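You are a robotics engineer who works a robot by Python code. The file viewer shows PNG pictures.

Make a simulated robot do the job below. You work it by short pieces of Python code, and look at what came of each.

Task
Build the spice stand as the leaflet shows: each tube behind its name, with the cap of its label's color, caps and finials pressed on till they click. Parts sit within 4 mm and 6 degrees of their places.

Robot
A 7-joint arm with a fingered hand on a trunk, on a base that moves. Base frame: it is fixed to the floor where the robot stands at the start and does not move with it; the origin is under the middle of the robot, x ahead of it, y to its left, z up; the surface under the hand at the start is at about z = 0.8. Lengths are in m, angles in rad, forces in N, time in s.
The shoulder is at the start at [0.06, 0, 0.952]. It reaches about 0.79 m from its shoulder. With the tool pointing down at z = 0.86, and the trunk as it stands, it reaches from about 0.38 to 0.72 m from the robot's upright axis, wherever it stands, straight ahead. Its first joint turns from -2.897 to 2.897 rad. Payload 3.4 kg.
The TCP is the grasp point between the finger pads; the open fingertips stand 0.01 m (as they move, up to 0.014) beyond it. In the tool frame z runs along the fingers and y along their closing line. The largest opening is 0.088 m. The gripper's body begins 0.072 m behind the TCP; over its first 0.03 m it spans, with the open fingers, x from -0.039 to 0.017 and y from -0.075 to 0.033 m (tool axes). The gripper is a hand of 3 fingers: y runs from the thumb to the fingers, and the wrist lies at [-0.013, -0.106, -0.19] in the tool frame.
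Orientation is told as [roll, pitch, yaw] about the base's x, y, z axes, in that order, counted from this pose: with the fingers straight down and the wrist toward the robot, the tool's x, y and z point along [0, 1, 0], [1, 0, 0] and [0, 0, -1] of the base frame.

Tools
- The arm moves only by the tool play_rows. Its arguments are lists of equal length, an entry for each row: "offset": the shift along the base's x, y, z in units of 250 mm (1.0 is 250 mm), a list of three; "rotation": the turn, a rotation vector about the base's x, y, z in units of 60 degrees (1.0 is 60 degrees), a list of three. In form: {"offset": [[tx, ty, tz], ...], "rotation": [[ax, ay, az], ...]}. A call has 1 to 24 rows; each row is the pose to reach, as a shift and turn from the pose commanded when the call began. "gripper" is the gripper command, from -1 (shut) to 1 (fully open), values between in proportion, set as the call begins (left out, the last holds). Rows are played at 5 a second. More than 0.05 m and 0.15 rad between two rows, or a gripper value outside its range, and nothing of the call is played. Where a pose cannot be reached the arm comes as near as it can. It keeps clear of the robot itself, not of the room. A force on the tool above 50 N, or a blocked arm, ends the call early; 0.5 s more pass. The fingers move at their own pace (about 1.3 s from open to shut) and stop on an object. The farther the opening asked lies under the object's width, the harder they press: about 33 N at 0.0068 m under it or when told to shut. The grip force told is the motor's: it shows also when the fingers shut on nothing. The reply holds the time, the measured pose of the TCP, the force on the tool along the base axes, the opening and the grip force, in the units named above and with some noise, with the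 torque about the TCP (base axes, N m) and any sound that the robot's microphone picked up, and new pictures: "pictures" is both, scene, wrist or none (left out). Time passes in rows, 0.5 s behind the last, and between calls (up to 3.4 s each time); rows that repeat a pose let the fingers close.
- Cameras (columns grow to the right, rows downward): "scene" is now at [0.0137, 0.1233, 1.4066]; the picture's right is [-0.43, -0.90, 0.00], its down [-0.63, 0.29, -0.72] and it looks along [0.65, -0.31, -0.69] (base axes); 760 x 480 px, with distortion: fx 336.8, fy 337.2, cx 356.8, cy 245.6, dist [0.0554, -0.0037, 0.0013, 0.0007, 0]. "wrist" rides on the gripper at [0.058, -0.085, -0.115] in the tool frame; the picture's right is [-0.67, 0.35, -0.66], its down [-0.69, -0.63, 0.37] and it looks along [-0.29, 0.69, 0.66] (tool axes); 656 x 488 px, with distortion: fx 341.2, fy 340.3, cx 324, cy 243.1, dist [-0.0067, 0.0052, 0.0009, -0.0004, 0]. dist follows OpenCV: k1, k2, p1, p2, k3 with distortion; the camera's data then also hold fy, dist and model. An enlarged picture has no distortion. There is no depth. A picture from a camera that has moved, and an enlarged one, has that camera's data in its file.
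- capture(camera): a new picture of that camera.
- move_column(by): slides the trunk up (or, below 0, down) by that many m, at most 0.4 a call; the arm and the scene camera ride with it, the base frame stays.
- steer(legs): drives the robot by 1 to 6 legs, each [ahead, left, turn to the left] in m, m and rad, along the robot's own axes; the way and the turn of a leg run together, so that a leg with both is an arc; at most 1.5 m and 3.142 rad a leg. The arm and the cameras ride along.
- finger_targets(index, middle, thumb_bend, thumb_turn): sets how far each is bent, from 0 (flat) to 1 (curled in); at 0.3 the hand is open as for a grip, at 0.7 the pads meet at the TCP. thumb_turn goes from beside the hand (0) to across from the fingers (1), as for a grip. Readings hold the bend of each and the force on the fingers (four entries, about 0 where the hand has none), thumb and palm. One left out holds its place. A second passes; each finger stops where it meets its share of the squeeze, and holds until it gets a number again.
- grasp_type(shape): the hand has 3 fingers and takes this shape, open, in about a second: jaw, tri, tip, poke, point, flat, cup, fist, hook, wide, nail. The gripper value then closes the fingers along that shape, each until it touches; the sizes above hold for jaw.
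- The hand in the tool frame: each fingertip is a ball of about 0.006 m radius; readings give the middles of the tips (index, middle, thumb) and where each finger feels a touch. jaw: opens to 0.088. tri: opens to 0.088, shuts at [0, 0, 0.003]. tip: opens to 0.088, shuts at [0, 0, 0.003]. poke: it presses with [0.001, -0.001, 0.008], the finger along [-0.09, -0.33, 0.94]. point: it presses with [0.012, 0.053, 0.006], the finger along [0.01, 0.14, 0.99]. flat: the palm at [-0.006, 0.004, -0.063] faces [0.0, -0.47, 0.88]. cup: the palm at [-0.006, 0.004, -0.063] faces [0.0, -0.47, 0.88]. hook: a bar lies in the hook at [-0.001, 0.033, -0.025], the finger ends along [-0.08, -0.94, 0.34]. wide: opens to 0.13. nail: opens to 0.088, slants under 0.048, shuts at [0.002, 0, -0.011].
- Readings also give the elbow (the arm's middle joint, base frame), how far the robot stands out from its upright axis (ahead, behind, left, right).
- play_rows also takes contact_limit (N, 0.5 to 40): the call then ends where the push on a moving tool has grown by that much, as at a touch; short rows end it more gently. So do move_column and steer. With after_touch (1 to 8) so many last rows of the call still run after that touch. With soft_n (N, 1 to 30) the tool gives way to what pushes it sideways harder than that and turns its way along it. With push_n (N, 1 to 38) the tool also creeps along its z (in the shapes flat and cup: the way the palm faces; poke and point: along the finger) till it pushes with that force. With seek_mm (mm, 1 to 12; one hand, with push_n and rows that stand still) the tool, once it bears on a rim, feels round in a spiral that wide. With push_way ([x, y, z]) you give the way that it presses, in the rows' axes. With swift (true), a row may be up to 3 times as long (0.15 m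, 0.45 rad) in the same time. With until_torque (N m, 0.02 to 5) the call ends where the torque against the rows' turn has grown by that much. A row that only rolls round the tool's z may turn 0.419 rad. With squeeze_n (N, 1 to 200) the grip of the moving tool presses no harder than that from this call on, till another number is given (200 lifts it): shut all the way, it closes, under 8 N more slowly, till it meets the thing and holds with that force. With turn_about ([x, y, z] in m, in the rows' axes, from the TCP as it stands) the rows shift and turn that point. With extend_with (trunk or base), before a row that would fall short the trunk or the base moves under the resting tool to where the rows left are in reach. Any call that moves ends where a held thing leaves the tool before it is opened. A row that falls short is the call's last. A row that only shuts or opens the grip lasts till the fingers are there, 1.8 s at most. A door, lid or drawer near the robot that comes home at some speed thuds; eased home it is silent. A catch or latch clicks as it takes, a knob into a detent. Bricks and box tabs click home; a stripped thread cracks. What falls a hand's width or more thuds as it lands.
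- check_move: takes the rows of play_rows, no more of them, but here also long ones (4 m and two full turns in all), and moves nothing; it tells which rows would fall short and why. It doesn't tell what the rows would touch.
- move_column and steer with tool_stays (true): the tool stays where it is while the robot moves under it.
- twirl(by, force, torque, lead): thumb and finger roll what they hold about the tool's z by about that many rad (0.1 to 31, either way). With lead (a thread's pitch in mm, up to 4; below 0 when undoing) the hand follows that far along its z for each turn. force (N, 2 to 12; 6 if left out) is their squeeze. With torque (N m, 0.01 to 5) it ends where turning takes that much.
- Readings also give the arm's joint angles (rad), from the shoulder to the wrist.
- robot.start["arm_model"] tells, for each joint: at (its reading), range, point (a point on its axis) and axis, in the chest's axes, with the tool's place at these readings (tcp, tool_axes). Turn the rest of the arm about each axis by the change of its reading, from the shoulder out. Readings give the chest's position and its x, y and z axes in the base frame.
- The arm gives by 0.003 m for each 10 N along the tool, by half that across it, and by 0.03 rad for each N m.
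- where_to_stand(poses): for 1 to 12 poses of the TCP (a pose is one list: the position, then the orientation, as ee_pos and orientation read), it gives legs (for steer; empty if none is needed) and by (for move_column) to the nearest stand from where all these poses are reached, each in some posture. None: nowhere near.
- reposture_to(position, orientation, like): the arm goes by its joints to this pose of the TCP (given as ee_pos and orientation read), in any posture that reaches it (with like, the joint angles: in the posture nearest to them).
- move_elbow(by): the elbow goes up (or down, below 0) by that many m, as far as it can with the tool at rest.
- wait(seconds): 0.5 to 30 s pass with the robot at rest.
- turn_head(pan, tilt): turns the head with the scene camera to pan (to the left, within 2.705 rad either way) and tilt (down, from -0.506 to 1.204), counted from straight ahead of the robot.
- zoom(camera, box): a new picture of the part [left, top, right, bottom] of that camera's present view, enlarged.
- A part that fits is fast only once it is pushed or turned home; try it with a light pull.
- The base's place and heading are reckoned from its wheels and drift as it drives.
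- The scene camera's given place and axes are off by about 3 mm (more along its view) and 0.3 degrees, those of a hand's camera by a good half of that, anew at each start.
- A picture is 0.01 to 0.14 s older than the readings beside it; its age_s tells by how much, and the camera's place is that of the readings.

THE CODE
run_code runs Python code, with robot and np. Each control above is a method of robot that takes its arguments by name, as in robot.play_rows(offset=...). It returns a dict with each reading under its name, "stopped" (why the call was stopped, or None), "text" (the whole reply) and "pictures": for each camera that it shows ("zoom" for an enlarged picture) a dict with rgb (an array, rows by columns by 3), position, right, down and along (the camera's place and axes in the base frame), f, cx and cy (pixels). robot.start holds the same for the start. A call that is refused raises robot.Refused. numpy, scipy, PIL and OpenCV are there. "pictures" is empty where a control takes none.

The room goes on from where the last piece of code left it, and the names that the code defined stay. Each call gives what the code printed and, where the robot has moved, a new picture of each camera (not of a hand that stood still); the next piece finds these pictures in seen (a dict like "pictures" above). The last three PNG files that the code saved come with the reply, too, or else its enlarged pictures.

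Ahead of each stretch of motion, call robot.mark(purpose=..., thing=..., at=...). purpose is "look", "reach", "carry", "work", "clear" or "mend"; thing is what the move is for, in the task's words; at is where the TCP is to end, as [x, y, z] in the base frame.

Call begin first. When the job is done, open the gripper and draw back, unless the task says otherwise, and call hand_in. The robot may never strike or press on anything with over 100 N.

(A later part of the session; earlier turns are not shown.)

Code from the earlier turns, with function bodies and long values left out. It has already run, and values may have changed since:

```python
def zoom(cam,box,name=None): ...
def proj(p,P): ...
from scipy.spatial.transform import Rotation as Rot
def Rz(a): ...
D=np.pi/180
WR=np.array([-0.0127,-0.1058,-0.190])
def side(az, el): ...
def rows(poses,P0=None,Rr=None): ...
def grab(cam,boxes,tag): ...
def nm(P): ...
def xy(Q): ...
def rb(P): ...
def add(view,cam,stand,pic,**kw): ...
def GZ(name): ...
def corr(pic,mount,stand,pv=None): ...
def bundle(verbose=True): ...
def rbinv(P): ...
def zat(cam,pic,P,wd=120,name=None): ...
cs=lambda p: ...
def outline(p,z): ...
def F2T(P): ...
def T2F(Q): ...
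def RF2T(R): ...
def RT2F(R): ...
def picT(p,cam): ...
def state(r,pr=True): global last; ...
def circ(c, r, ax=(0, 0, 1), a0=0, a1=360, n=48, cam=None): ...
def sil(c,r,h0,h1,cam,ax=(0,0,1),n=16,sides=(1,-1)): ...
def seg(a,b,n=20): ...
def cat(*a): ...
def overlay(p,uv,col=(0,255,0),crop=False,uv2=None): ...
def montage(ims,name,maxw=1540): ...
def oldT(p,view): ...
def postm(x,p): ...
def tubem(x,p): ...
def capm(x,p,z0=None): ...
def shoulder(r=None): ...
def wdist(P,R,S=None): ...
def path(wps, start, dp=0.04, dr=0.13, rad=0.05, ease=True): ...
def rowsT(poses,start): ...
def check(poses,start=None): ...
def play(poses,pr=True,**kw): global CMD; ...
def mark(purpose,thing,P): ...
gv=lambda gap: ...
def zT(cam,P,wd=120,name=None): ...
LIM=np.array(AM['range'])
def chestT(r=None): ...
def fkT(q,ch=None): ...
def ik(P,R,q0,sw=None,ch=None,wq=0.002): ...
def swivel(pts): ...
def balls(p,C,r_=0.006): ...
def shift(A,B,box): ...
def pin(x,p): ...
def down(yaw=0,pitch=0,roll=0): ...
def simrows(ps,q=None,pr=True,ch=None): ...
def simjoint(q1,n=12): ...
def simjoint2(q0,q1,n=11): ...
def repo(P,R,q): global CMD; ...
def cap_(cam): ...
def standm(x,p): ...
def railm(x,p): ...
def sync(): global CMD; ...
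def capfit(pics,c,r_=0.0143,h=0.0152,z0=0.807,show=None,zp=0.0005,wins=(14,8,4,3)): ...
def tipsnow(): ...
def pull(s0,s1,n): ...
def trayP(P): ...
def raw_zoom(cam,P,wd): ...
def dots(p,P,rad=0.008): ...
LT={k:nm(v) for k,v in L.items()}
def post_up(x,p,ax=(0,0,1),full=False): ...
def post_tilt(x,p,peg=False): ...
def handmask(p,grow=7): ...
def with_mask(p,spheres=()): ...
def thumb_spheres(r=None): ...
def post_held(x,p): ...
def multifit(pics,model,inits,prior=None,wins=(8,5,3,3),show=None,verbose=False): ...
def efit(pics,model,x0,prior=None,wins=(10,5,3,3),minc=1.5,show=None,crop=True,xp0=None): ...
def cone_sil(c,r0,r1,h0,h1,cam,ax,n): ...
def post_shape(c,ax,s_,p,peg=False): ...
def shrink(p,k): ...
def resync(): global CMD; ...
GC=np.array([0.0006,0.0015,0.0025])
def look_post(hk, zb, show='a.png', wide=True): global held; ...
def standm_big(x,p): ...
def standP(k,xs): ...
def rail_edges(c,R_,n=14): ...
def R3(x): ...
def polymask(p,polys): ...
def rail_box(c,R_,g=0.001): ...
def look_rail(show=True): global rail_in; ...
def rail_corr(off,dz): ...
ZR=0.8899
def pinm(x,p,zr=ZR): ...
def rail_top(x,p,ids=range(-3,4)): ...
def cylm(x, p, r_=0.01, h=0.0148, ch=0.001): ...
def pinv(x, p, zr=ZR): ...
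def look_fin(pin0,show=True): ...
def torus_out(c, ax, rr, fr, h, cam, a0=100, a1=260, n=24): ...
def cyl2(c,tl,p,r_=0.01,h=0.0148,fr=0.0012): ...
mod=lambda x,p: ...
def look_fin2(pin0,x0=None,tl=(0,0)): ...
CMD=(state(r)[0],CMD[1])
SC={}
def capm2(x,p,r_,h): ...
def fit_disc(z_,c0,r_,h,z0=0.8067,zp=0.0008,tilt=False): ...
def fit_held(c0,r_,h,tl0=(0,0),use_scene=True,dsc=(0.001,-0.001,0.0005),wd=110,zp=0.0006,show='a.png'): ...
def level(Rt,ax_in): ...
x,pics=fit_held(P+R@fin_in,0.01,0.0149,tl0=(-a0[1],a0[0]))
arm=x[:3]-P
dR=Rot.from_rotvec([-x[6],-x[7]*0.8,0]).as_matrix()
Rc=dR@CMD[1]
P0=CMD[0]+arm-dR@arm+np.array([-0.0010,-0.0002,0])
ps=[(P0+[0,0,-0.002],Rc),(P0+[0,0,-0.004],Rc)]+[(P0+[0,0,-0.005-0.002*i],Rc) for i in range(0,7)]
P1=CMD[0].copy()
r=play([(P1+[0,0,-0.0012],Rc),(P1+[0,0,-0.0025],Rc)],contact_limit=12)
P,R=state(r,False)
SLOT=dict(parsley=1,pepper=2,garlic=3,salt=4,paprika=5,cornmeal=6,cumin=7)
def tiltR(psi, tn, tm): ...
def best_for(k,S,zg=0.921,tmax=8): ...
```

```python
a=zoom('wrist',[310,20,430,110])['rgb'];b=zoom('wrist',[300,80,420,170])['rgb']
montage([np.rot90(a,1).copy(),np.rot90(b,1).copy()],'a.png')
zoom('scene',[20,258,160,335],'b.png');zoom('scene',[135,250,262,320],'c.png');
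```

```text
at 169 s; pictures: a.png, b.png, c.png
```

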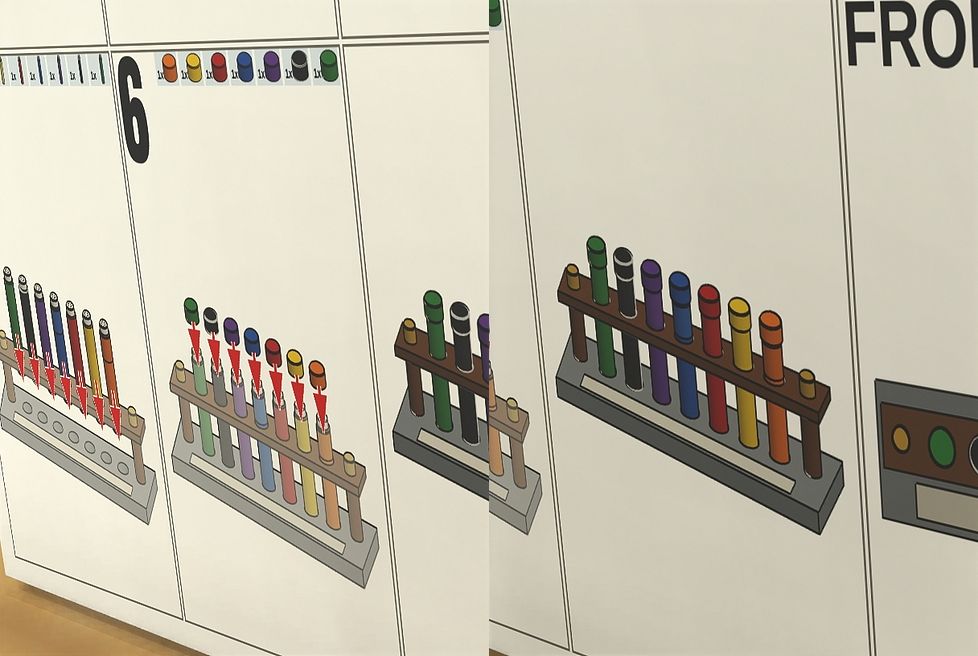

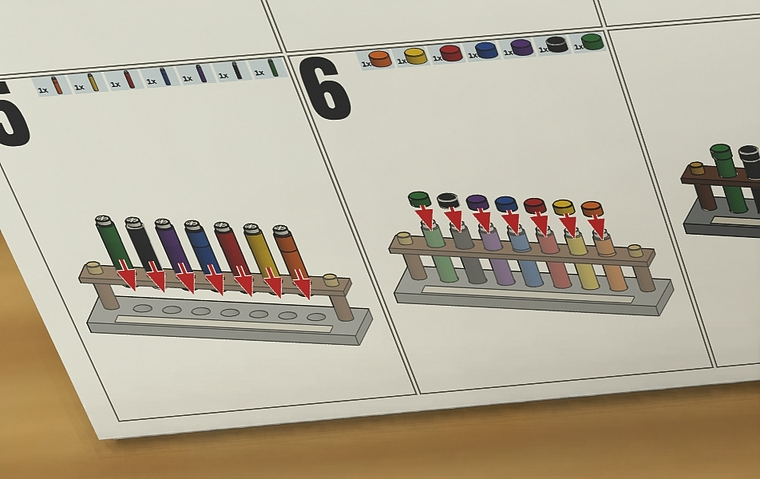

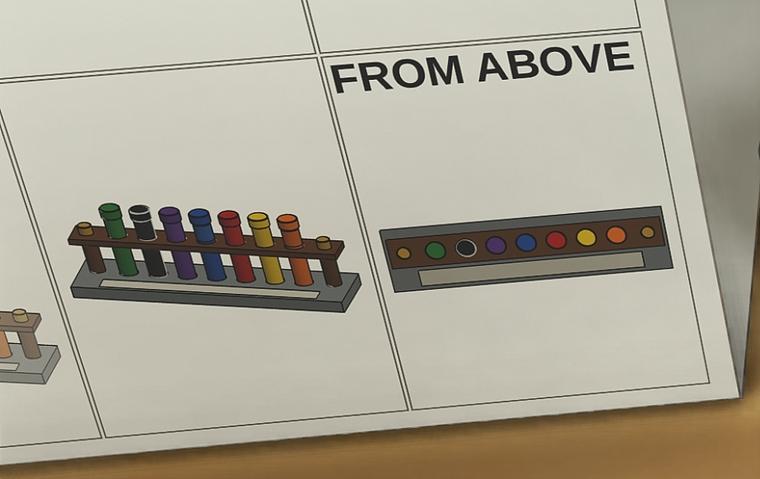

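```python
def best_for(k,S,zg=0.921,tmax=9,pr=range(-18,38,5)):
    a=np.r_[SC[k],zg];b=np.r_[LT[f'b_{SLOT[k]}'][:2],zg-0.004];out=[(-99,0,0)]
    for psi in pr:
        for tn in np.arange(0,tmax+0.1,0.5):
            R_=tiltR(psi,tn,0)
            far=max(wdist(a,R_,S),wdist(a+[0,0,0.026],R_,S));near=wdist(b,R_,S)
            if far<=0.562: out.append((round((near-0.245)*1000),psi,float(tn)));break
    return max(out)
for zs_ in (0.97,1.005):
  for mb in (-0.32,-0.29,-0.26,-0.23,-0.2,-0.17,-0.14,-0.11,-0.08,-0.05,-0.02):
    S=np.array([0.194,mb,zs_]);print(zs_,mb,' '.join(f"{k[:3]}{b}" for k in SLOT for b in [best_for(k,S)]))
```

```text
0.97 -0.32 par(-99, 0, 0) pep(-99, 0, 0) gar(-99, 0, 0) sal(-99, 0, 0) pap(-99, 0, 0) cor(-99, 0, 0) cum(12, -3, 9.0)
0.97 -0.29 par(-99, 0, 0) pep(113, -8, 9.0) gar(-99, 0, 0) sal(41, 7, 9.0) pap(-99, 0, 0) cor(-99, 0, 0) cum(8, -13, 9.0)
0.97 -0.26 par(-99, 0, 0) pep(105, -18, 9.0) gar(-99, 0, 0) sal(43, -13, 9.0) pap(-99, 0, 0) cor(0, 12, 9.0) cum(6, -18, 8.5)
0.97 -0.23 par(78, 7, 9.0) pep(86, -18, 7.5) gar(-99, 0, 0) sal(35, -18, 8.0) pap(-99, 0, 0) cor(5, 22, 8.5) cum(1, -8, 7.5)
0.97 -0.2 par(81, -13, 9.0) pep(66, -18, 7.0) gar(-99, 0, 0) sal(25, -18, 6.5) pap(-99, 0, 0) cor(14, 27, 8.0) cum(0, -8, 8.0)
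0.97 -0.17 par(71, -18, 7.5) pep(48, -18, 6.5) gar(10, -8, 8.5) sal(15, -18, 5.5) pap(-99, 0, 0) cor(24, 32, 9.0) cum(0, -8, 9.0)
0.97 -0.14 par(56, -18, 5.5) pep(29, -18, 7.0) gar(8, -8, 5.5) sal(8, -18, 5.0) pap(16, 32, 9.0) cor(34, 32, 9.0) cum(-99, 0, 0)
0.97 -0.11 par(43, -18, 3.5) pep(12, -18, 7.5) gar(9, 37, 8.0) sal(3, -18, 4.5) pap(34, 37, 8.5) cor(43, 27, 7.5) cum(-99, 0, 0)
0.97 -0.08 par(30, -18, 2.5) pep(-5, -18, 8.5) gar(14, 37, 7.5) sal(-1, -18, 5.0) pap(51, 37, 7.0) cor(55, 27, 8.5) cum(-99, 0, 0)
0.97 -0.05 par(20, -18, 1.5) pep(-99, 0, 0) gar(23, 37, 7.0) sal(-2, 7, 8.0) pap(69, 37, 6.0) cor(65, 22, 8.0) cum(-99, 0, 0)
0.97 -0.02 par(10, -18, 1.5) pep(-99, 0, 0) gar(31, 37, 7.5) sal(0, 2, 9.0) pap(86, 37, 5.5) cor(75, 17, 8.0) cum(-99, 0, 0)
1.005 -0.32 par(-99, 0, 0) pep(136, -13, 9.0) gar(-99, 0, 0) sal(48, 7, 9.0) pap(-99, 0, 0) cor(-99, 0, 0) cum(13, -18, 8.5)
1.005 -0.29 par(-99, 0, 0) pep(121, -18, 8.0) gar(-99, 0, 0) sal(51, -13, 9.0) pap(-99, 0, 0) cor(-6, 7, 9.0) cum(5, -18, 7.0)
1.005 -0.26 par(-99, 0, 0) pep(100, -18, 6.5) gar(-99, 0, 0) sal(42, -18, 7.5) pap(-99, 0, 0) cor(-5, 27, 8.5) cum(-2, -13, 5.5)
1.005 -0.23 par(87, -8, 8.5) pep(81, -18, 5.0) gar(-99, 0, 0) sal(30, -18, 5.5) pap(-99, 0, 0) cor(2, 32, 8.0) cum(-5, -18, 6.0)
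1.005 -0.2 par(81, -18, 8.0) pep(61, -18, 4.5) gar(10, -8, 9.0) sal(19, -18, 4.0) pap(-99, 0, 0) cor(11, 37, 8.5) cum(-6, 12, 8.5)
1.005 -0.17 par(65, -18, 5.0) pep(42, -18, 4.0) gar(7, -18, 8.5) sal(9, -18, 3.0) pap(-4, 32, 9.0) cor(19, 37, 8.5) cum(-3, 7, 8.5)
1.005 -0.14 par(50, -18, 3.0) pep(22, -18, 4.5) gar(3, -18, 5.0) sal(1, -18, 2.5) pap(14, 37, 7.5) cor(30, 37, 8.5) cum(2, 2, 9.0)
1.005 -0.11 par(37, -18, 1.0) pep(5, -18, 5.0) gar(2, 37, 5.5) sal(-4, -18, 2.0) pap(31, 37, 5.5) cor(42, 37, 9.0) cum(2, -13, 9.0)
1.005 -0.08 par(24, -18, 0.0) pep(-12, -18, 6.0) gar(9, 37, 4.5) sal(-8, -18, 2.5) pap(46, 37, 4.5) cor(52, 32, 8.0) cum(-99, 0, 0)
1.005 -0.05 par(10, -18, 0.0) pep(-29, -18, 8.0) gar(16, 37, 4.5) sal(-8, 17, 8.5) pap(64, 37, 3.5) cor(67, 32, 9.0) cum(-99, 0, 0)
1.005 -0.02 par(-1, -18, 0.0) pep(-99, 0, 0) gar(25, 37, 5.0) sal(-3, 12, 9.0) pap(82, 37, 3.0) cor(78, 27, 9.0) cum(-99, 0, 0)
at 169 s; pictures: none, as the robot has not moved
```

```python
ZG=0.920
def tube_pose(k,psi,S=None,lim=0.560,tmin=1.5):
    S=shoulder() if S is None else S;a=np.r_[SC[k],ZG]
    for tn in np.arange(tmin,14,0.5):
        R_=tiltR(psi,tn,0);Pg=a-R_@GC
        if max(wdist(Pg,R_,S),wdist(Pg+[0,0,0.026],R_,S))<=lim: break
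    b=np.r_[LT[f'b_{SLOT[k]}'][:2],ZG-0.004]-R_@GC
    print(k,'psi',psi,'tilt',tn,'far',round(wdist(Pg+[0,0,0.026],R_,S),3),'near',round(wdist(b,R_,S),3));return Pg,R_
for psi in (-10,0,7,15): Pg,Rg=tube_pose('parsley',psi)
Pg,Rg=tube_pose('parsley',12)
U=CMD[0]+[0,0,0.003]
def reach_tube(Pg,Rg):
    y=Rg[:,1].copy();y[2]=0;y/=np.linalg.norm(y)
    return [(Pg-0.045*y+[0,0,0.043],Rg),(Pg-0.004*y+[0,0,0.032],Rg),(Pg+[0,0,0.012],Rg),(Pg,Rg)]
ps=[(U,CMD[1]),(U,CMD[1])]+path([(U+[0,-0.002,0.025],CMD[1]),(np.array([0.58,0.04,0.97]),tiltR(60,5,0))]+reach_tube(Pg,Rg),(U,CMD[1]),dp=0.04,rad=0.03)
qs=simrows(ps);check(ps);print(len(ps))
b=np.r_[LT['b_1'][:2],ZG-0.004]-Rg@GC
simrows(path([(Pg+[0,0,0.028],Rg),(Pg+[-0.1,0,0.09],Rg),(b+[0,0,0.1],Rg),(b,Rg)],(Pg,Rg),dp=0.05),qs[-1]);
```

```text
parsley psi -10 tilt 3.5 far 0.559 near 0.302
parsley psi 0 tilt 2.5 far 0.559 near 0.293
parsley psi 7 tilt 2.5 far 0.558 near 0.286
parsley psi 15 tilt 3.0 far 0.558 near 0.279
parsley psi 12 tilt 2.5 far 0.559 near 0.282
[0.501 0.079 0.902] [ 0.88  0.95  1.68  2.23 -1.17  0.6   0.06] elb [ 0.354 -0.311  1.161] sw -57 err 0.0
[0.501 0.079 0.902] [ 0.88  0.95  1.68  2.23 -1.17  0.6   0.06] elb [ 0.354 -0.311  1.161] sw -57 err 0.0
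[0.502 0.077 0.919] [ 0.9   0.96  1.74  2.21 -1.13  0.65  0.03] elb [ 0.351 -0.316  1.16 ] sw -58 err 0.0
[0.529 0.064 0.943] [ 0.93  0.96  1.77  2.13 -1.08  0.72  0.02] elb [ 0.347 -0.32   1.16 ] sw -60 err 0.0
[0.561 0.049 0.96 ] [ 0.93  0.96  1.76  2.03 -1.05  0.77  0.03] elb [ 0.347 -0.319  1.161] sw -60 err 0.0
[0.594 0.035 0.969] [ 0.91  0.94  1.72  1.93 -1.05  0.79  0.07] elb [ 0.348 -0.314  1.164] sw -60 err 0.0
[0.627 0.022 0.969] [ 0.87  0.91  1.64  1.84 -1.07  0.78  0.15] elb [ 0.352 -0.305  1.167] sw -58 err 0.0
[0.66  0.009 0.968] [ 0.81  0.89  1.56  1.74 -1.1   0.78  0.23] elb [ 0.36  -0.295  1.169] sw -56 err 0.0
[ 0.693 -0.004  0.968] [ 0.73  0.89  1.47  1.63 -1.13  0.79  0.31] elb [ 0.369 -0.283  1.167] sw -55 err 0.0
[ 0.726 -0.016  0.967] [ 0.64  0.9   1.38  1.5  -1.16  0.82  0.39] elb [ 0.382 -0.269  1.162] sw -54 err 0.0
[ 0.759 -0.029  0.966] [ 0.53  0.94  1.3   1.34 -1.19  0.86  0.46] elb [ 0.396 -0.253  1.153] sw -54 err 0.0
[ 0.795 -0.039  0.964] [ 0.4   1.    1.22  1.12 -1.23  0.92  0.5 ] elb [ 0.415 -0.229  1.136] sw -55 err 0.0
[ 0.83  -0.035  0.953] [ 0.23  1.13  1.19  0.81 -1.24  0.97  0.37] elb [ 0.436 -0.196  1.105] sw -60 err 0.0001
[ 0.838 -0.033  0.933] [ 0.2   1.18  1.17  0.76 -1.25  0.94  0.35] elb [ 0.442 -0.189  1.092] sw -61 err 0.0
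[ 0.838 -0.033  0.922] [ 0.2   1.19  1.16  0.79 -1.26  0.92  0.37] elb [ 0.442 -0.192  1.09 ] sw -60 err 0.0
check: every row is in reach
15
[ 0.837 -0.033  0.941] [ 0.19  1.17  1.18  0.75 -1.25  0.96  0.34] elb [ 0.441 -0.188  1.095] sw -61 err 0.0
[ 0.805 -0.033  0.97 ] [ 0.33  1.03  1.21  1.   -1.23  0.96  0.46] elb [ 0.422 -0.215  1.129] sw -57 err 0.0
[ 0.762 -0.033  0.996] [ 0.48  0.88  1.28  1.26 -1.2   0.95  0.57] elb [ 0.393 -0.239  1.163] sw -52 err 0.0
[ 0.72  -0.027  1.01 ] [ 0.62  0.76  1.37  1.47 -1.16  0.94  0.67] elb [ 0.364 -0.252  1.189] sw -48 err 0.0
[ 0.676 -0.015  1.014] [ 0.76  0.65  1.49  1.66 -1.13  0.91  0.77] elb [ 0.334 -0.258  1.21 ] sw -43 err 0.0
[ 0.631 -0.002  1.015] [ 0.91  0.57  1.65  1.83 -1.11  0.9   0.88] elb [ 0.306 -0.261  1.226] sw -38 err 0.0
[0.586 0.011 1.016] [ 1.06  0.56  1.87  1.97 -1.12  0.93  1.  ] elb [ 0.285 -0.268  1.232] sw -36 err 0.0
[0.542 0.023 1.017] [ 1.16  0.58  2.06  2.09 -1.14  1.    1.12] elb [ 0.273 -0.278  1.233] sw -36 err 0.0
[0.514 0.032 1.001] [ 1.2   0.58  2.14  2.19 -1.17  1.    1.23] elb [ 0.268 -0.28   1.233] sw -34 err 0.0
[0.505 0.034 0.963] [ 1.19  0.53  2.09  2.29 -1.23  0.89  1.35] elb [ 0.265 -0.269  1.239] sw -30 err 0.0
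[0.505 0.034 0.932] [ 1.16  0.46  2.01  2.35 -1.29  0.78  1.44] elb [ 0.263 -0.252  1.246] sw -26 err 0.0
[0.505 0.034 0.918] [ 1.14  0.41  1.96  2.37 -1.32  0.72  1.49] elb [ 0.261 -0.242  1.25 ] sw -23 err 0.0
at 169 s; pictures: scene, wrist
```

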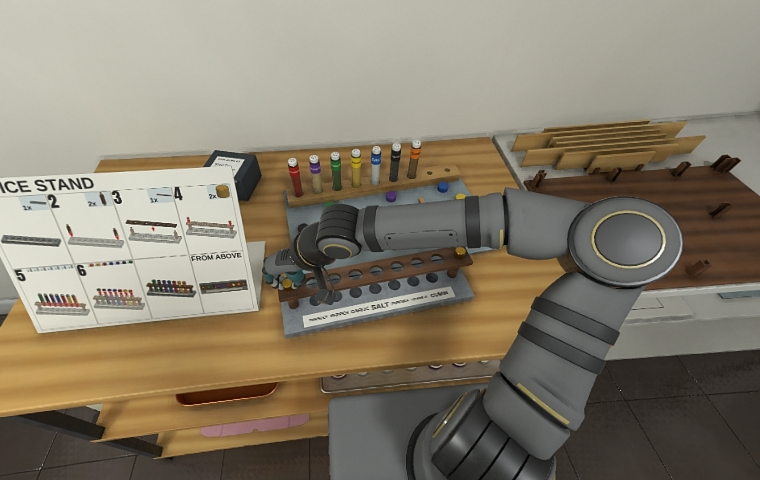

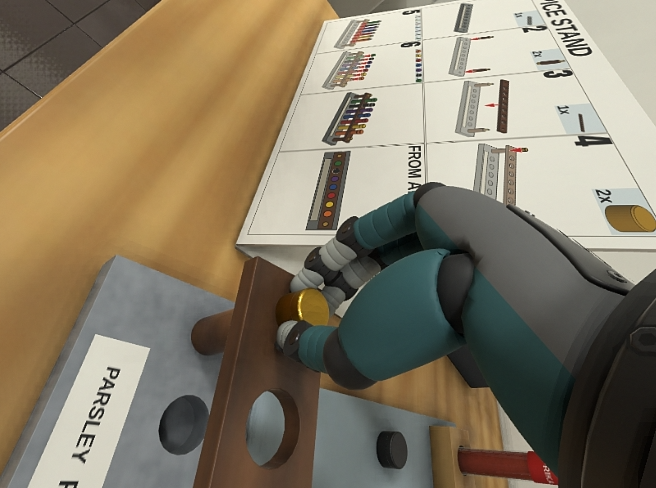

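```python
Pg,Rg=tube_pose('parsley',10)
def to_tube(Pg,Rg,via,start):
    y=Rg[:,1].copy();y[2]=0;y/=np.linalg.norm(y);A=Pg-0.035*y+[0,0,0.041]
    a=path(via+[(A,Rg)],start,dp=0.04,rad=0.03,ease=False)
    return a+[(Pg-0.014*y+[0,0,0.037],Rg),(Pg-0.002*y+[0,0,0.030],Rg),(Pg+[0,0,0.018],Rg),(Pg+[0,0,0.007],Rg),(Pg,Rg)]
U=CMD[0]+[0,0,0.003];Ru=CMD[1]
mark('clear','finial',U+[0,-0.001,0.02])
r=play([(U,Ru),(U,Ru),(U+[0,0,0.006],Ru),(U+[0,-0.001,0.02],Ru)],gripper=gv(0.042))
mark('reach','parsley tube',Pg)
ps=to_tube(Pg,Rg,[(np.array([0.58,0.04,0.97]),tiltR(58,5,0))],CMD)
r=play(ps)
P,R=state(r,False)
zf=zT('wrist',P+[0,0,-0.01],260,'a.png');zs=zT('scene',LT['b_L']+[0,-0.02,0.05],90,'b.png')
```

```text
parsley psi 10 tilt 2.5 far 0.559 near 0.284
t 170.5 TCP [0.4997 0.0782 0.9224] rpy [-7.  -1.9 74.8] F [-0.2, -0.7, 0.1] M [-0.02, 0.0, -0.01] gap 0.0411 grip 0.0 stopped None
  q [0.906, 0.956, 1.756, 2.208, -1.11, 0.667, 0.023] elbow [ 0.348 -0.317  1.163] chest [ 0.1345 -0.1708  1.005 ] hd -0.11
   {"joints allow a turn about the tool's z of": [4.189, -2.967]}
  off cmd mm [-1.6  0.1 -0. ] deg [-0.21  0.06 -0.1 ]
t 173.9 TCP [ 0.8386 -0.0336  0.9214] rpy [-0.6 -2.5  9.9] F [0.6, 0.7, -0.3] M [-0.01, 0.01, -0.02] gap 0.0414 grip 0.2 stopped None
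  q [0.194, 1.169, 1.122, 0.791, -1.248, 0.916, 0.419] elbow [ 0.442 -0.189  1.093] chest [ 0.135  -0.1707  1.0045] hd -0.11
   {"joints allow a turn about the tool's z of": [0.524, -0.524]}
  off cmd mm [ 0.8 -0.5 -1. ] deg [-0.14 -0.03 -0.14]
at 174 s; pictures: scene, wrist, a.png, b.png
```

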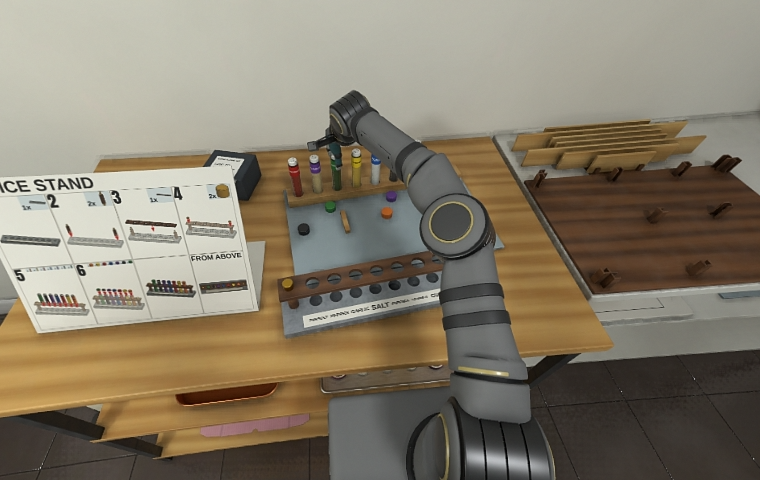

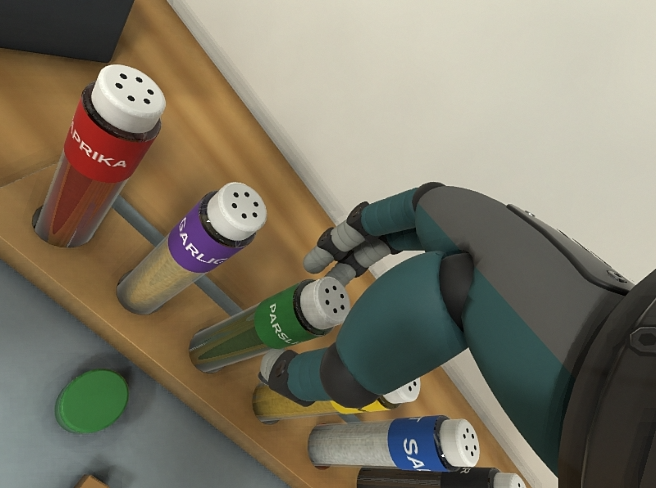

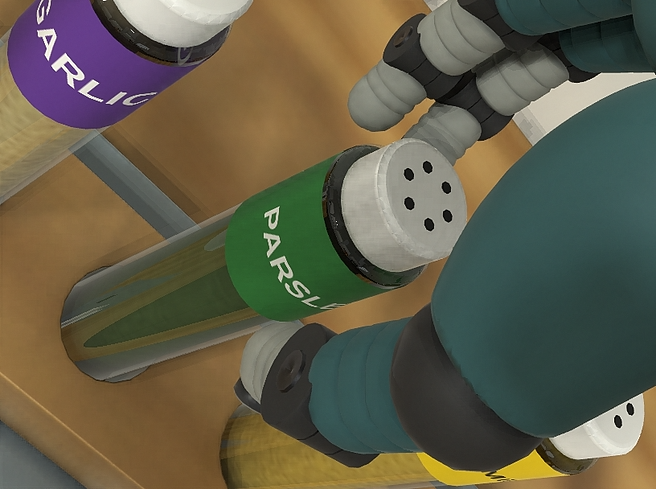

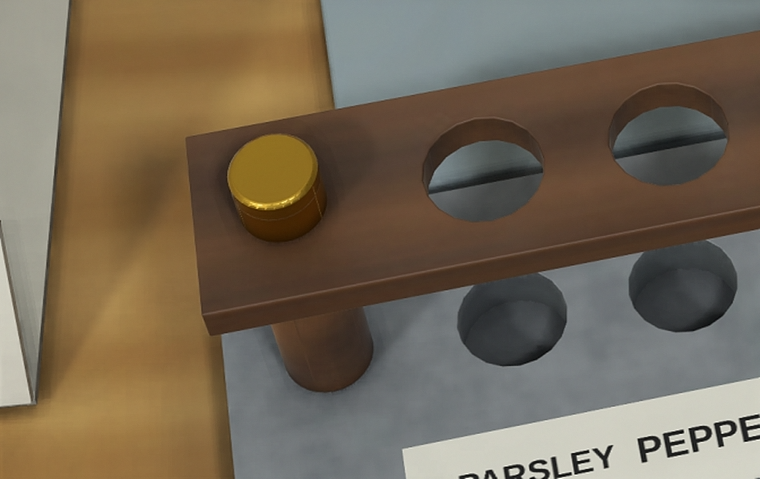

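```python
TG=dict(rw=0.0103,sw=0.0099,rl=0.0126,s0=0.0118,s1=0.0409,rg=0.0125,L=0.128,fr=0.0012)
def axis(tl): return Rot.from_rotvec([tl[0],tl[1],0]).apply([0,0,1.])
def tube2(top,tl,p,g=TG,smax=0.10,bottom=False):
    ax=axis(tl);cam=p['position'];c=np.array(top)
    parts=[sil(c,g['rl'],-g['s1']+0.002,-g['s0']-0.002,cam,ax=ax,n=10),sil(c,g['rg'],-smax,-g['s1']-0.003,cam,ax=ax,n=20),
           circ(c-ax*g['s1'],g['rl'],ax,a0=-75,a1=75,n=16,cam=cam),circ(c-ax*g['s0'],g['rl'],ax,a0=-75,a1=75,n=16,cam=cam),
           circ(c-ax*g['sw'],g['rw'],ax,a0=-70,a1=70,n=14,cam=cam),torus_out(c-ax*0.01,ax,g['rw'],g['fr'],0.01,cam,n=16)]
    return cat(*parts)
P,R=state(last,False)
zg_=[zT('wrist',np.r_[SC[k],0.895],220) for k in ('garlic','paprika')]
for i,z_ in enumerate(zg_): z_['k']=i
keys=['rw','sw','s0','s1','rg']
def mod(x,p):
    g=dict(TG);g.update(zip(keys,x[10:]));k=p['k'];return tube2(x[5*k:5*k+3],x[5*k+3:5*k+5],p,g)
x0=np.r_[SC['garlic']+[-0.001,0.001],0.9385,0,0,SC['paprika']+[-0.001,0.001],0.9385,0,0,[TG[k] for k in keys]]
x,inf=efit(zg_,mod,x0,prior=[1,1,0.002,0.01,0.01]*2+[0.0005]*5,wins=(20,12,8,4,3),show='a.png',crop=False)
print(x[:3],x[3:5]/D,x[5:8],x[8:10]/D,dict(zip(keys,x[10:].round(5))),inf)
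zp_=with_mask(zT('wrist',np.r_[SC['parsley'],0.895],220),thumb_spheres())
x2,inf=efit([zp_],lambda x,p:tube2(x[:3],x[3:5],p),np.r_[SC['parsley']+[-0.001,0.001],0.9385,0,0],prior=[1,1,0.002,0.01,0.01],wins=(20,12,8,4,3),show='b.png',crop=False)
print(x2[:3],x2[3:]/D,inf,'in tool',R.T@(np.r_[x2[:2],x2[2]-0.0185]-P),'GC',GC)
```

```text
[0.8334 0.0197 0.9374] [-0.0577 -0.0792] [0.8268 0.0714 0.9373] [-0.0907 -0.0248] {'rw': np.float64(0.01028), 'sw': np.float64(0.00967), 's0': np.float64(0.01171), 's1': np.float64(0.04059), 'rg': np.float64(0.01235)} {'n': 236, 'of': 244, 'inl': 0.99, 'med': 0.12}
[ 0.8403 -0.0324  0.9371] [-0.0445 -0.1963] {'n': 113, 'of': 122, 'inl': 0.97, 'med': 0.45} in tool [0.001  0.0017 0.0028] GC [0.0006 0.0015 0.0025]
at 174 s; pictures: a.png, b.png
```

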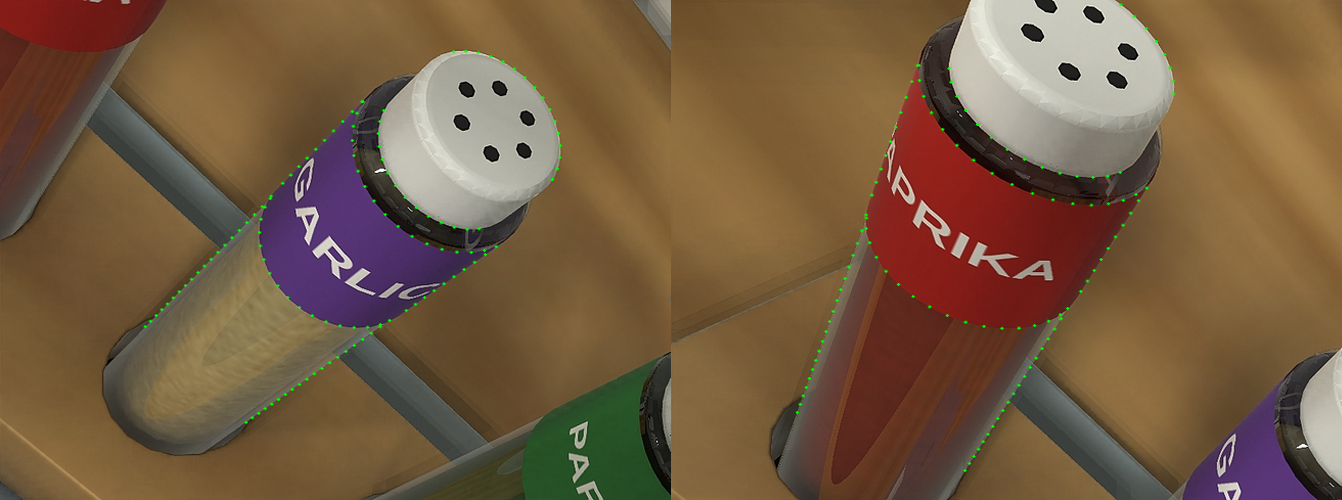

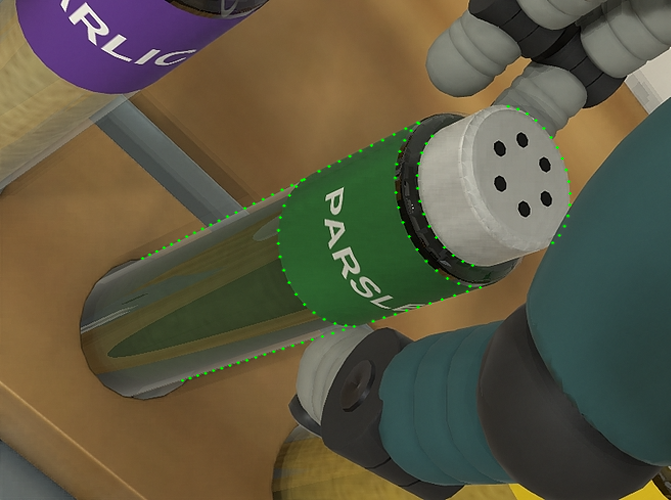

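```python
TG.update(dict(zip(keys,x[10:])))
def fit_tube(top0,tl0=(0,0),smax=0.10,show='a.png',wins=(20,12,8,4,3),extra=None,pt=0.2):
    c=np.array(top0)-axis(tl0)*0.045
    zp_=with_mask(zT('wrist',c,210),thumb_spheres())
    if extra: zp_=polymask(zp_,extra)
    x2,inf=efit([zp_],lambda x,p:tube2(x[:3],x[3:5],p,smax=smax),np.r_[top0,tl0],prior=[1,1,0.003,pt,pt],wins=wins,show=show,crop=False)
    P,R=state(last,False);print('tube top',x2[:3],'tilt',(x2[3:]/D).round(2),inf,'top in tool',R.T@(x2[:3]-P));return x2,zp_
mark('reach','parsley tube',CMD[0])
r=play([CMD],gripper=-1,squeeze_n=15)
print(r['fingertips'],r['finger forces'])
xt,_=fit_tube(x2[:3])
```

```text
t 175.6 TCP [ 0.8387 -0.0326  0.9216] rpy [-0.6 -2.5  9.9] F [0.0, 0.0, 0.9] M [0.02, -0.01, 0.01] gap 0.0194 grip 10.4 stopped None
  q [0.19, 1.171, 1.121, 0.789, -1.248, 0.916, 0.417] elbow [ 0.441 -0.189  1.09 ] chest [ 0.135  -0.1691  1.003 ] hd -0.11
   {'mean force': [0.02, 0.09, 0.06], 'touch': [[0.0049, 0.0102, 0.0036], [-0.0063, 0.0097, 0.0031], [0.0008, -0.0127, 0.0022]], "joints allow a turn about the tool's z of": [0.524, -0.524]}
  off cmd mm [ 0.9  0.5 -0.8] deg [-0.14 -0.03 -0.14]
[[0.0069, 0.0145, 0.0029], [-0.0071, 0.0138, 0.0038], [-0.0001, -0.0177, 0.0017]] [3.7, 4.6, 0.0, 0.1, 8.3, 0.1]
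tube top [ 0.8388 -0.0312  0.937 ] tilt [-0.37 -0.6 ] {'n': 98, 'of': 122, 'inl': 0.96, 'med': 0.09} top in tool [ 0.0012  0.001  -0.0154]
at 176 s; pictures: scene, wrist, a.png
```

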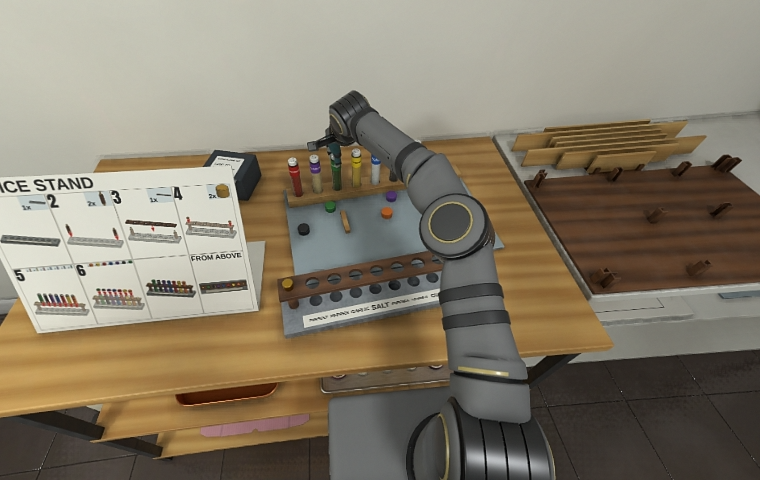

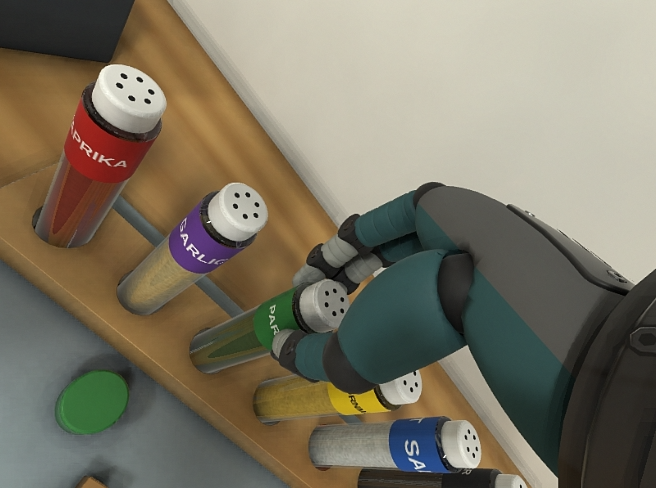

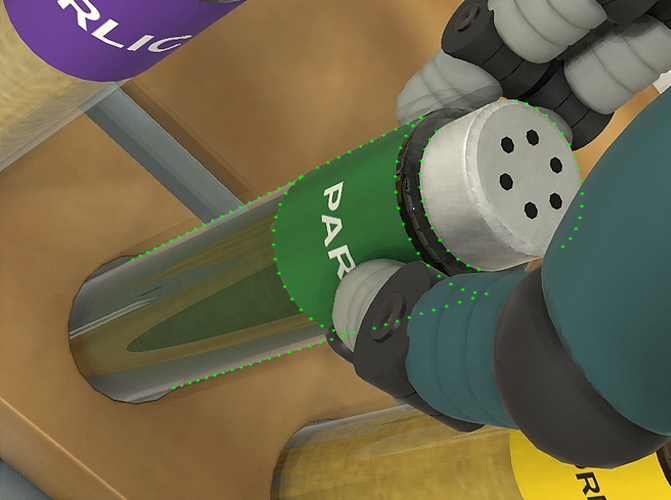

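```python
RAIL=np.array([0.5215,-0.0927,7.05*D,ZR])
def slot(i): return np.r_[RAIL[:2],ZR]+Rz(RAIL[2])@[0,0.04317*(4-i),0]
def carry_path(xt,i,hov=0.014,L=0.131):
    P,R=state(last,False);tin=R.T@(xt[:3]-P);ain=R.T@axis(xt[3:]);Rc=level(CMD[1],ain)
    tgt=slot(i)+[0,0,hov+L]-Rc@tin;P0=CMD[0];R0_=CMD[1];nrm=Rz(RAIL[2])@[1,0,0]
    a=[(P0+[0,0,0.006],R0_),(P0+[0,0,0.016],R0_),(P0+[0,0,0.029],R0_)]
    b=path([(P0+[-0.012,0,0.045],R0_),(P0+[-0.10,0,0.085],Rc),(tgt+0.075*nrm+[0,0,0.004],Rc),(tgt,Rc)],a[-1],dp=0.04,rad=0.05)
    return a+b,tin,ain
ps,tin,ain=carry_path(xt,1)
simrows(ps);t=check(ps)
if 'every row is in reach' in t:
    mark('carry','parsley tube',np.r_[slot(1)[:2],0.917])
    r=play(ps);P,R=state(r,False)
    zf=zT('wrist',slot(1)+[0,0,0.01],170,'b.png')
    xt,zp_=fit_tube(P+R@tin,smax=0.11)
```

```text
[ 0.838 -0.033  0.928] [ 0.2   1.16  1.13  0.79 -1.24  0.93  0.41] elb [ 0.441 -0.188  1.094] sw -58 err 0.0
[ 0.838 -0.033  0.938] [ 0.19  1.15  1.14  0.77 -1.23  0.95  0.39] elb [ 0.441 -0.185  1.096] sw -58 err 0.0
[ 0.838 -0.033  0.951] [ 0.17  1.14  1.15  0.72 -1.22  0.98  0.37] elb [ 0.44  -0.181  1.098] sw -59 err 0.0
[ 0.829 -0.033  0.962] [ 0.21  1.1   1.16  0.8  -1.21  0.99  0.4 ] elb [ 0.435 -0.189  1.11 ] sw -58 err 0.0
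[ 0.796 -0.033  0.981] [ 0.35  0.97  1.2   1.06 -1.19  0.97  0.52] elb [ 0.414 -0.216  1.141] sw -54 err 0.0
[ 0.756 -0.031  0.998] [ 0.49  0.83  1.26  1.29 -1.16  0.95  0.62] elb [ 0.387 -0.236  1.17 ] sw -49 err 0.0
[ 0.721 -0.023  1.008] [ 0.59  0.73  1.33  1.46 -1.13  0.93  0.7 ] elb [ 0.363 -0.243  1.192] sw -45 err 0.0
[ 0.685 -0.008  1.013] [ 0.68  0.63  1.41  1.6  -1.1   0.92  0.79] elb [ 0.34  -0.243  1.21 ] sw -40 err 0.0
[0.65  0.009 1.016] [ 0.76  0.55  1.5   1.72 -1.06  0.91  0.87] elb [ 0.319 -0.24   1.225] sw -36 err 0.0
[0.614 0.027 1.02 ] [ 0.86  0.48  1.64  1.82 -1.04  0.91  0.95] elb [ 0.298 -0.236  1.236] sw -32 err 0.0
[0.577 0.038 1.022] [ 0.99  0.46  1.85  1.93 -1.05  0.95  1.05] elb [ 0.282 -0.242  1.24 ] sw -31 err 0.0
[0.542 0.039 1.021] [ 1.11  0.52  2.04  2.04 -1.09  1.01  1.14] elb [ 0.273 -0.259  1.238] sw -32 err 0.0
[0.517 0.036 1.02 ] [ 1.18  0.57  2.17  2.12 -1.11  1.06  1.21] elb [ 0.269 -0.274  1.233] sw -34 err 0.0
[0.505 0.035 1.019] [ 1.21  0.59  2.22  2.15 -1.12  1.09  1.23] elb [ 0.266 -0.28   1.231] sw -34 err 0.0
check: every row is in reach
t 178.9 TCP [0.5042 0.0339 1.0205] rpy [-0.3 -1.9  9.9] F [-0.8, 0.1, -0.1] M [0.01, -0.02, 0.0] gap 0.0163 grip 15.1 stopped None
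  q [1.269, 0.536, 2.241, 2.15, -1.065, 1.04, 1.206] elbow [ 0.254 -0.273  1.24 ] chest [ 0.1339 -0.1702  1.005 ] hd -0.11
   {'touch': [[0.0056, 0.0103, 0.0045], [-0.0058, 0.0103, 0.0032], [-0.0001, -0.013, 0.0015]], "joints allow a turn about the tool's z of": [2.269, -2.967]}
  off cmd mm [-1.2 -0.7  1. ] deg [-0.18  0.01 -0.13]
tube top [0.505  0.0362 1.0361] tilt [-0.71  0.24] {'n': 97, 'of': 122, 'inl': 0.98, 'med': 0.14} top in tool [ 0.002   0.0018 -0.0156]
at 179 s; pictures: scene, wrist, b.png, a.png
```

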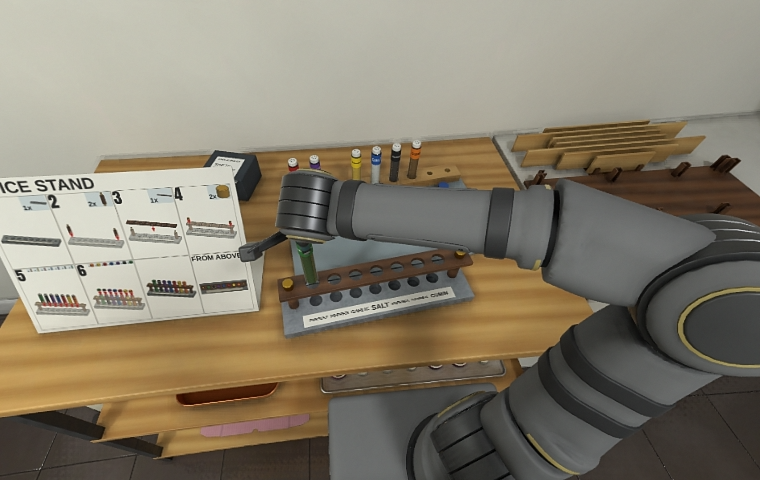

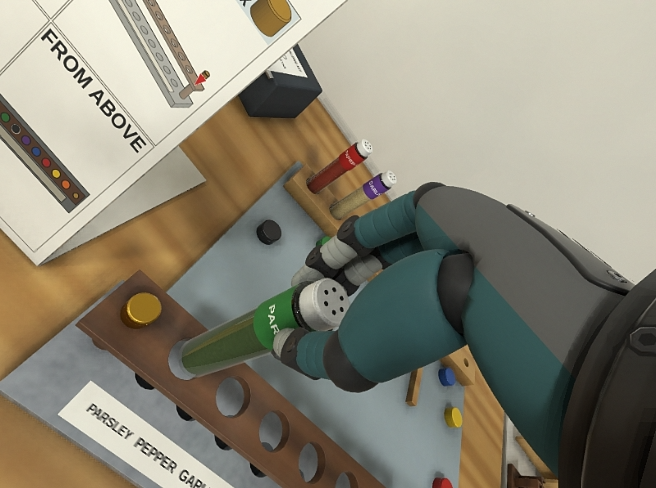

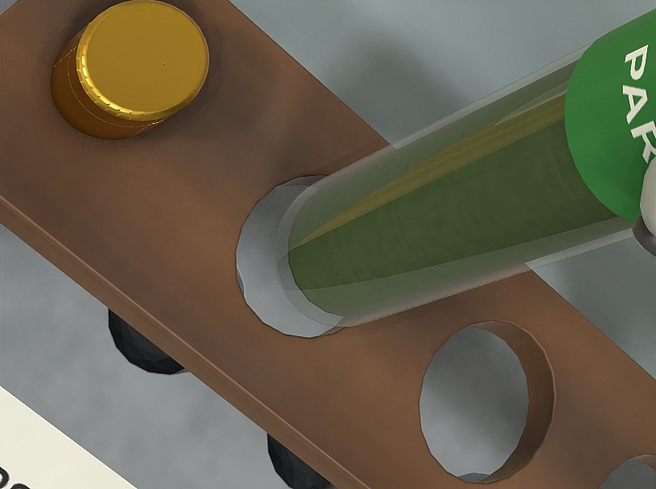

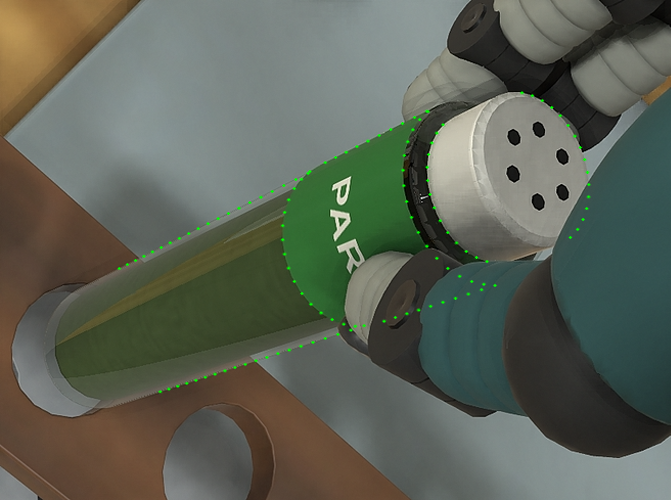

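```python
zs=zT('scene',slot(1)+[0,0,0.0],75,'c.png')
zb=zT('wrist',slot(1)+[0,0,0.008],110,'b.png')
def tube_foot(top,tl,p,L,s0=0.06,fr=0.001):
    ax=axis(tl);cam=p['position'];c=np.array(top)
    return cat(sil(c,TG['rg'],-L+0.003,-s0,cam,ax=ax,n=24),circ(c-ax*(L-fr*0.5),TG['rg']-fr*0.2,ax,a0=-80,a1=80,n=24,cam=cam))
for L0 in (0.126,0.129,0.131):
    zp_['k']=0;zb['k']=1
    mod=lambda x,p:tube2(x[:3],x[3:5],p,smax=0.12) if p['k']==0 else tube_foot(x[:3],x[3:5],p,x[5],s0=0.09)
    x,inf=efit([zp_,zb],mod,np.r_[xt,L0],wins=(10,6,4,3));print(x[:3],x[3:5]/D,x[5],inf)
montage([overlay(z_,proj(z_,mod(x,z_)[0])) for z_ in (zp_,zb)],'a.png')
```

```text
[0.505  0.0362 1.0361] [-0.6721  0.3024] 0.12359991028326607 {'n': 164, 'of': 194, 'inl': 0.92, 'med': 0.17}
[0.505  0.0361 1.0361] [-0.6528  0.341 ] 0.12912998863255415 {'n': 169, 'of': 194, 'inl': 0.94, 'med': 0.15}
[0.505  0.0361 1.0361] [-0.6528  0.341 ] 0.12913002766829199 {'n': 169, 'of': 194, 'inl': 0.94, 'med': 0.15}
at 179 s; pictures: c.png, b.png, a.png
```

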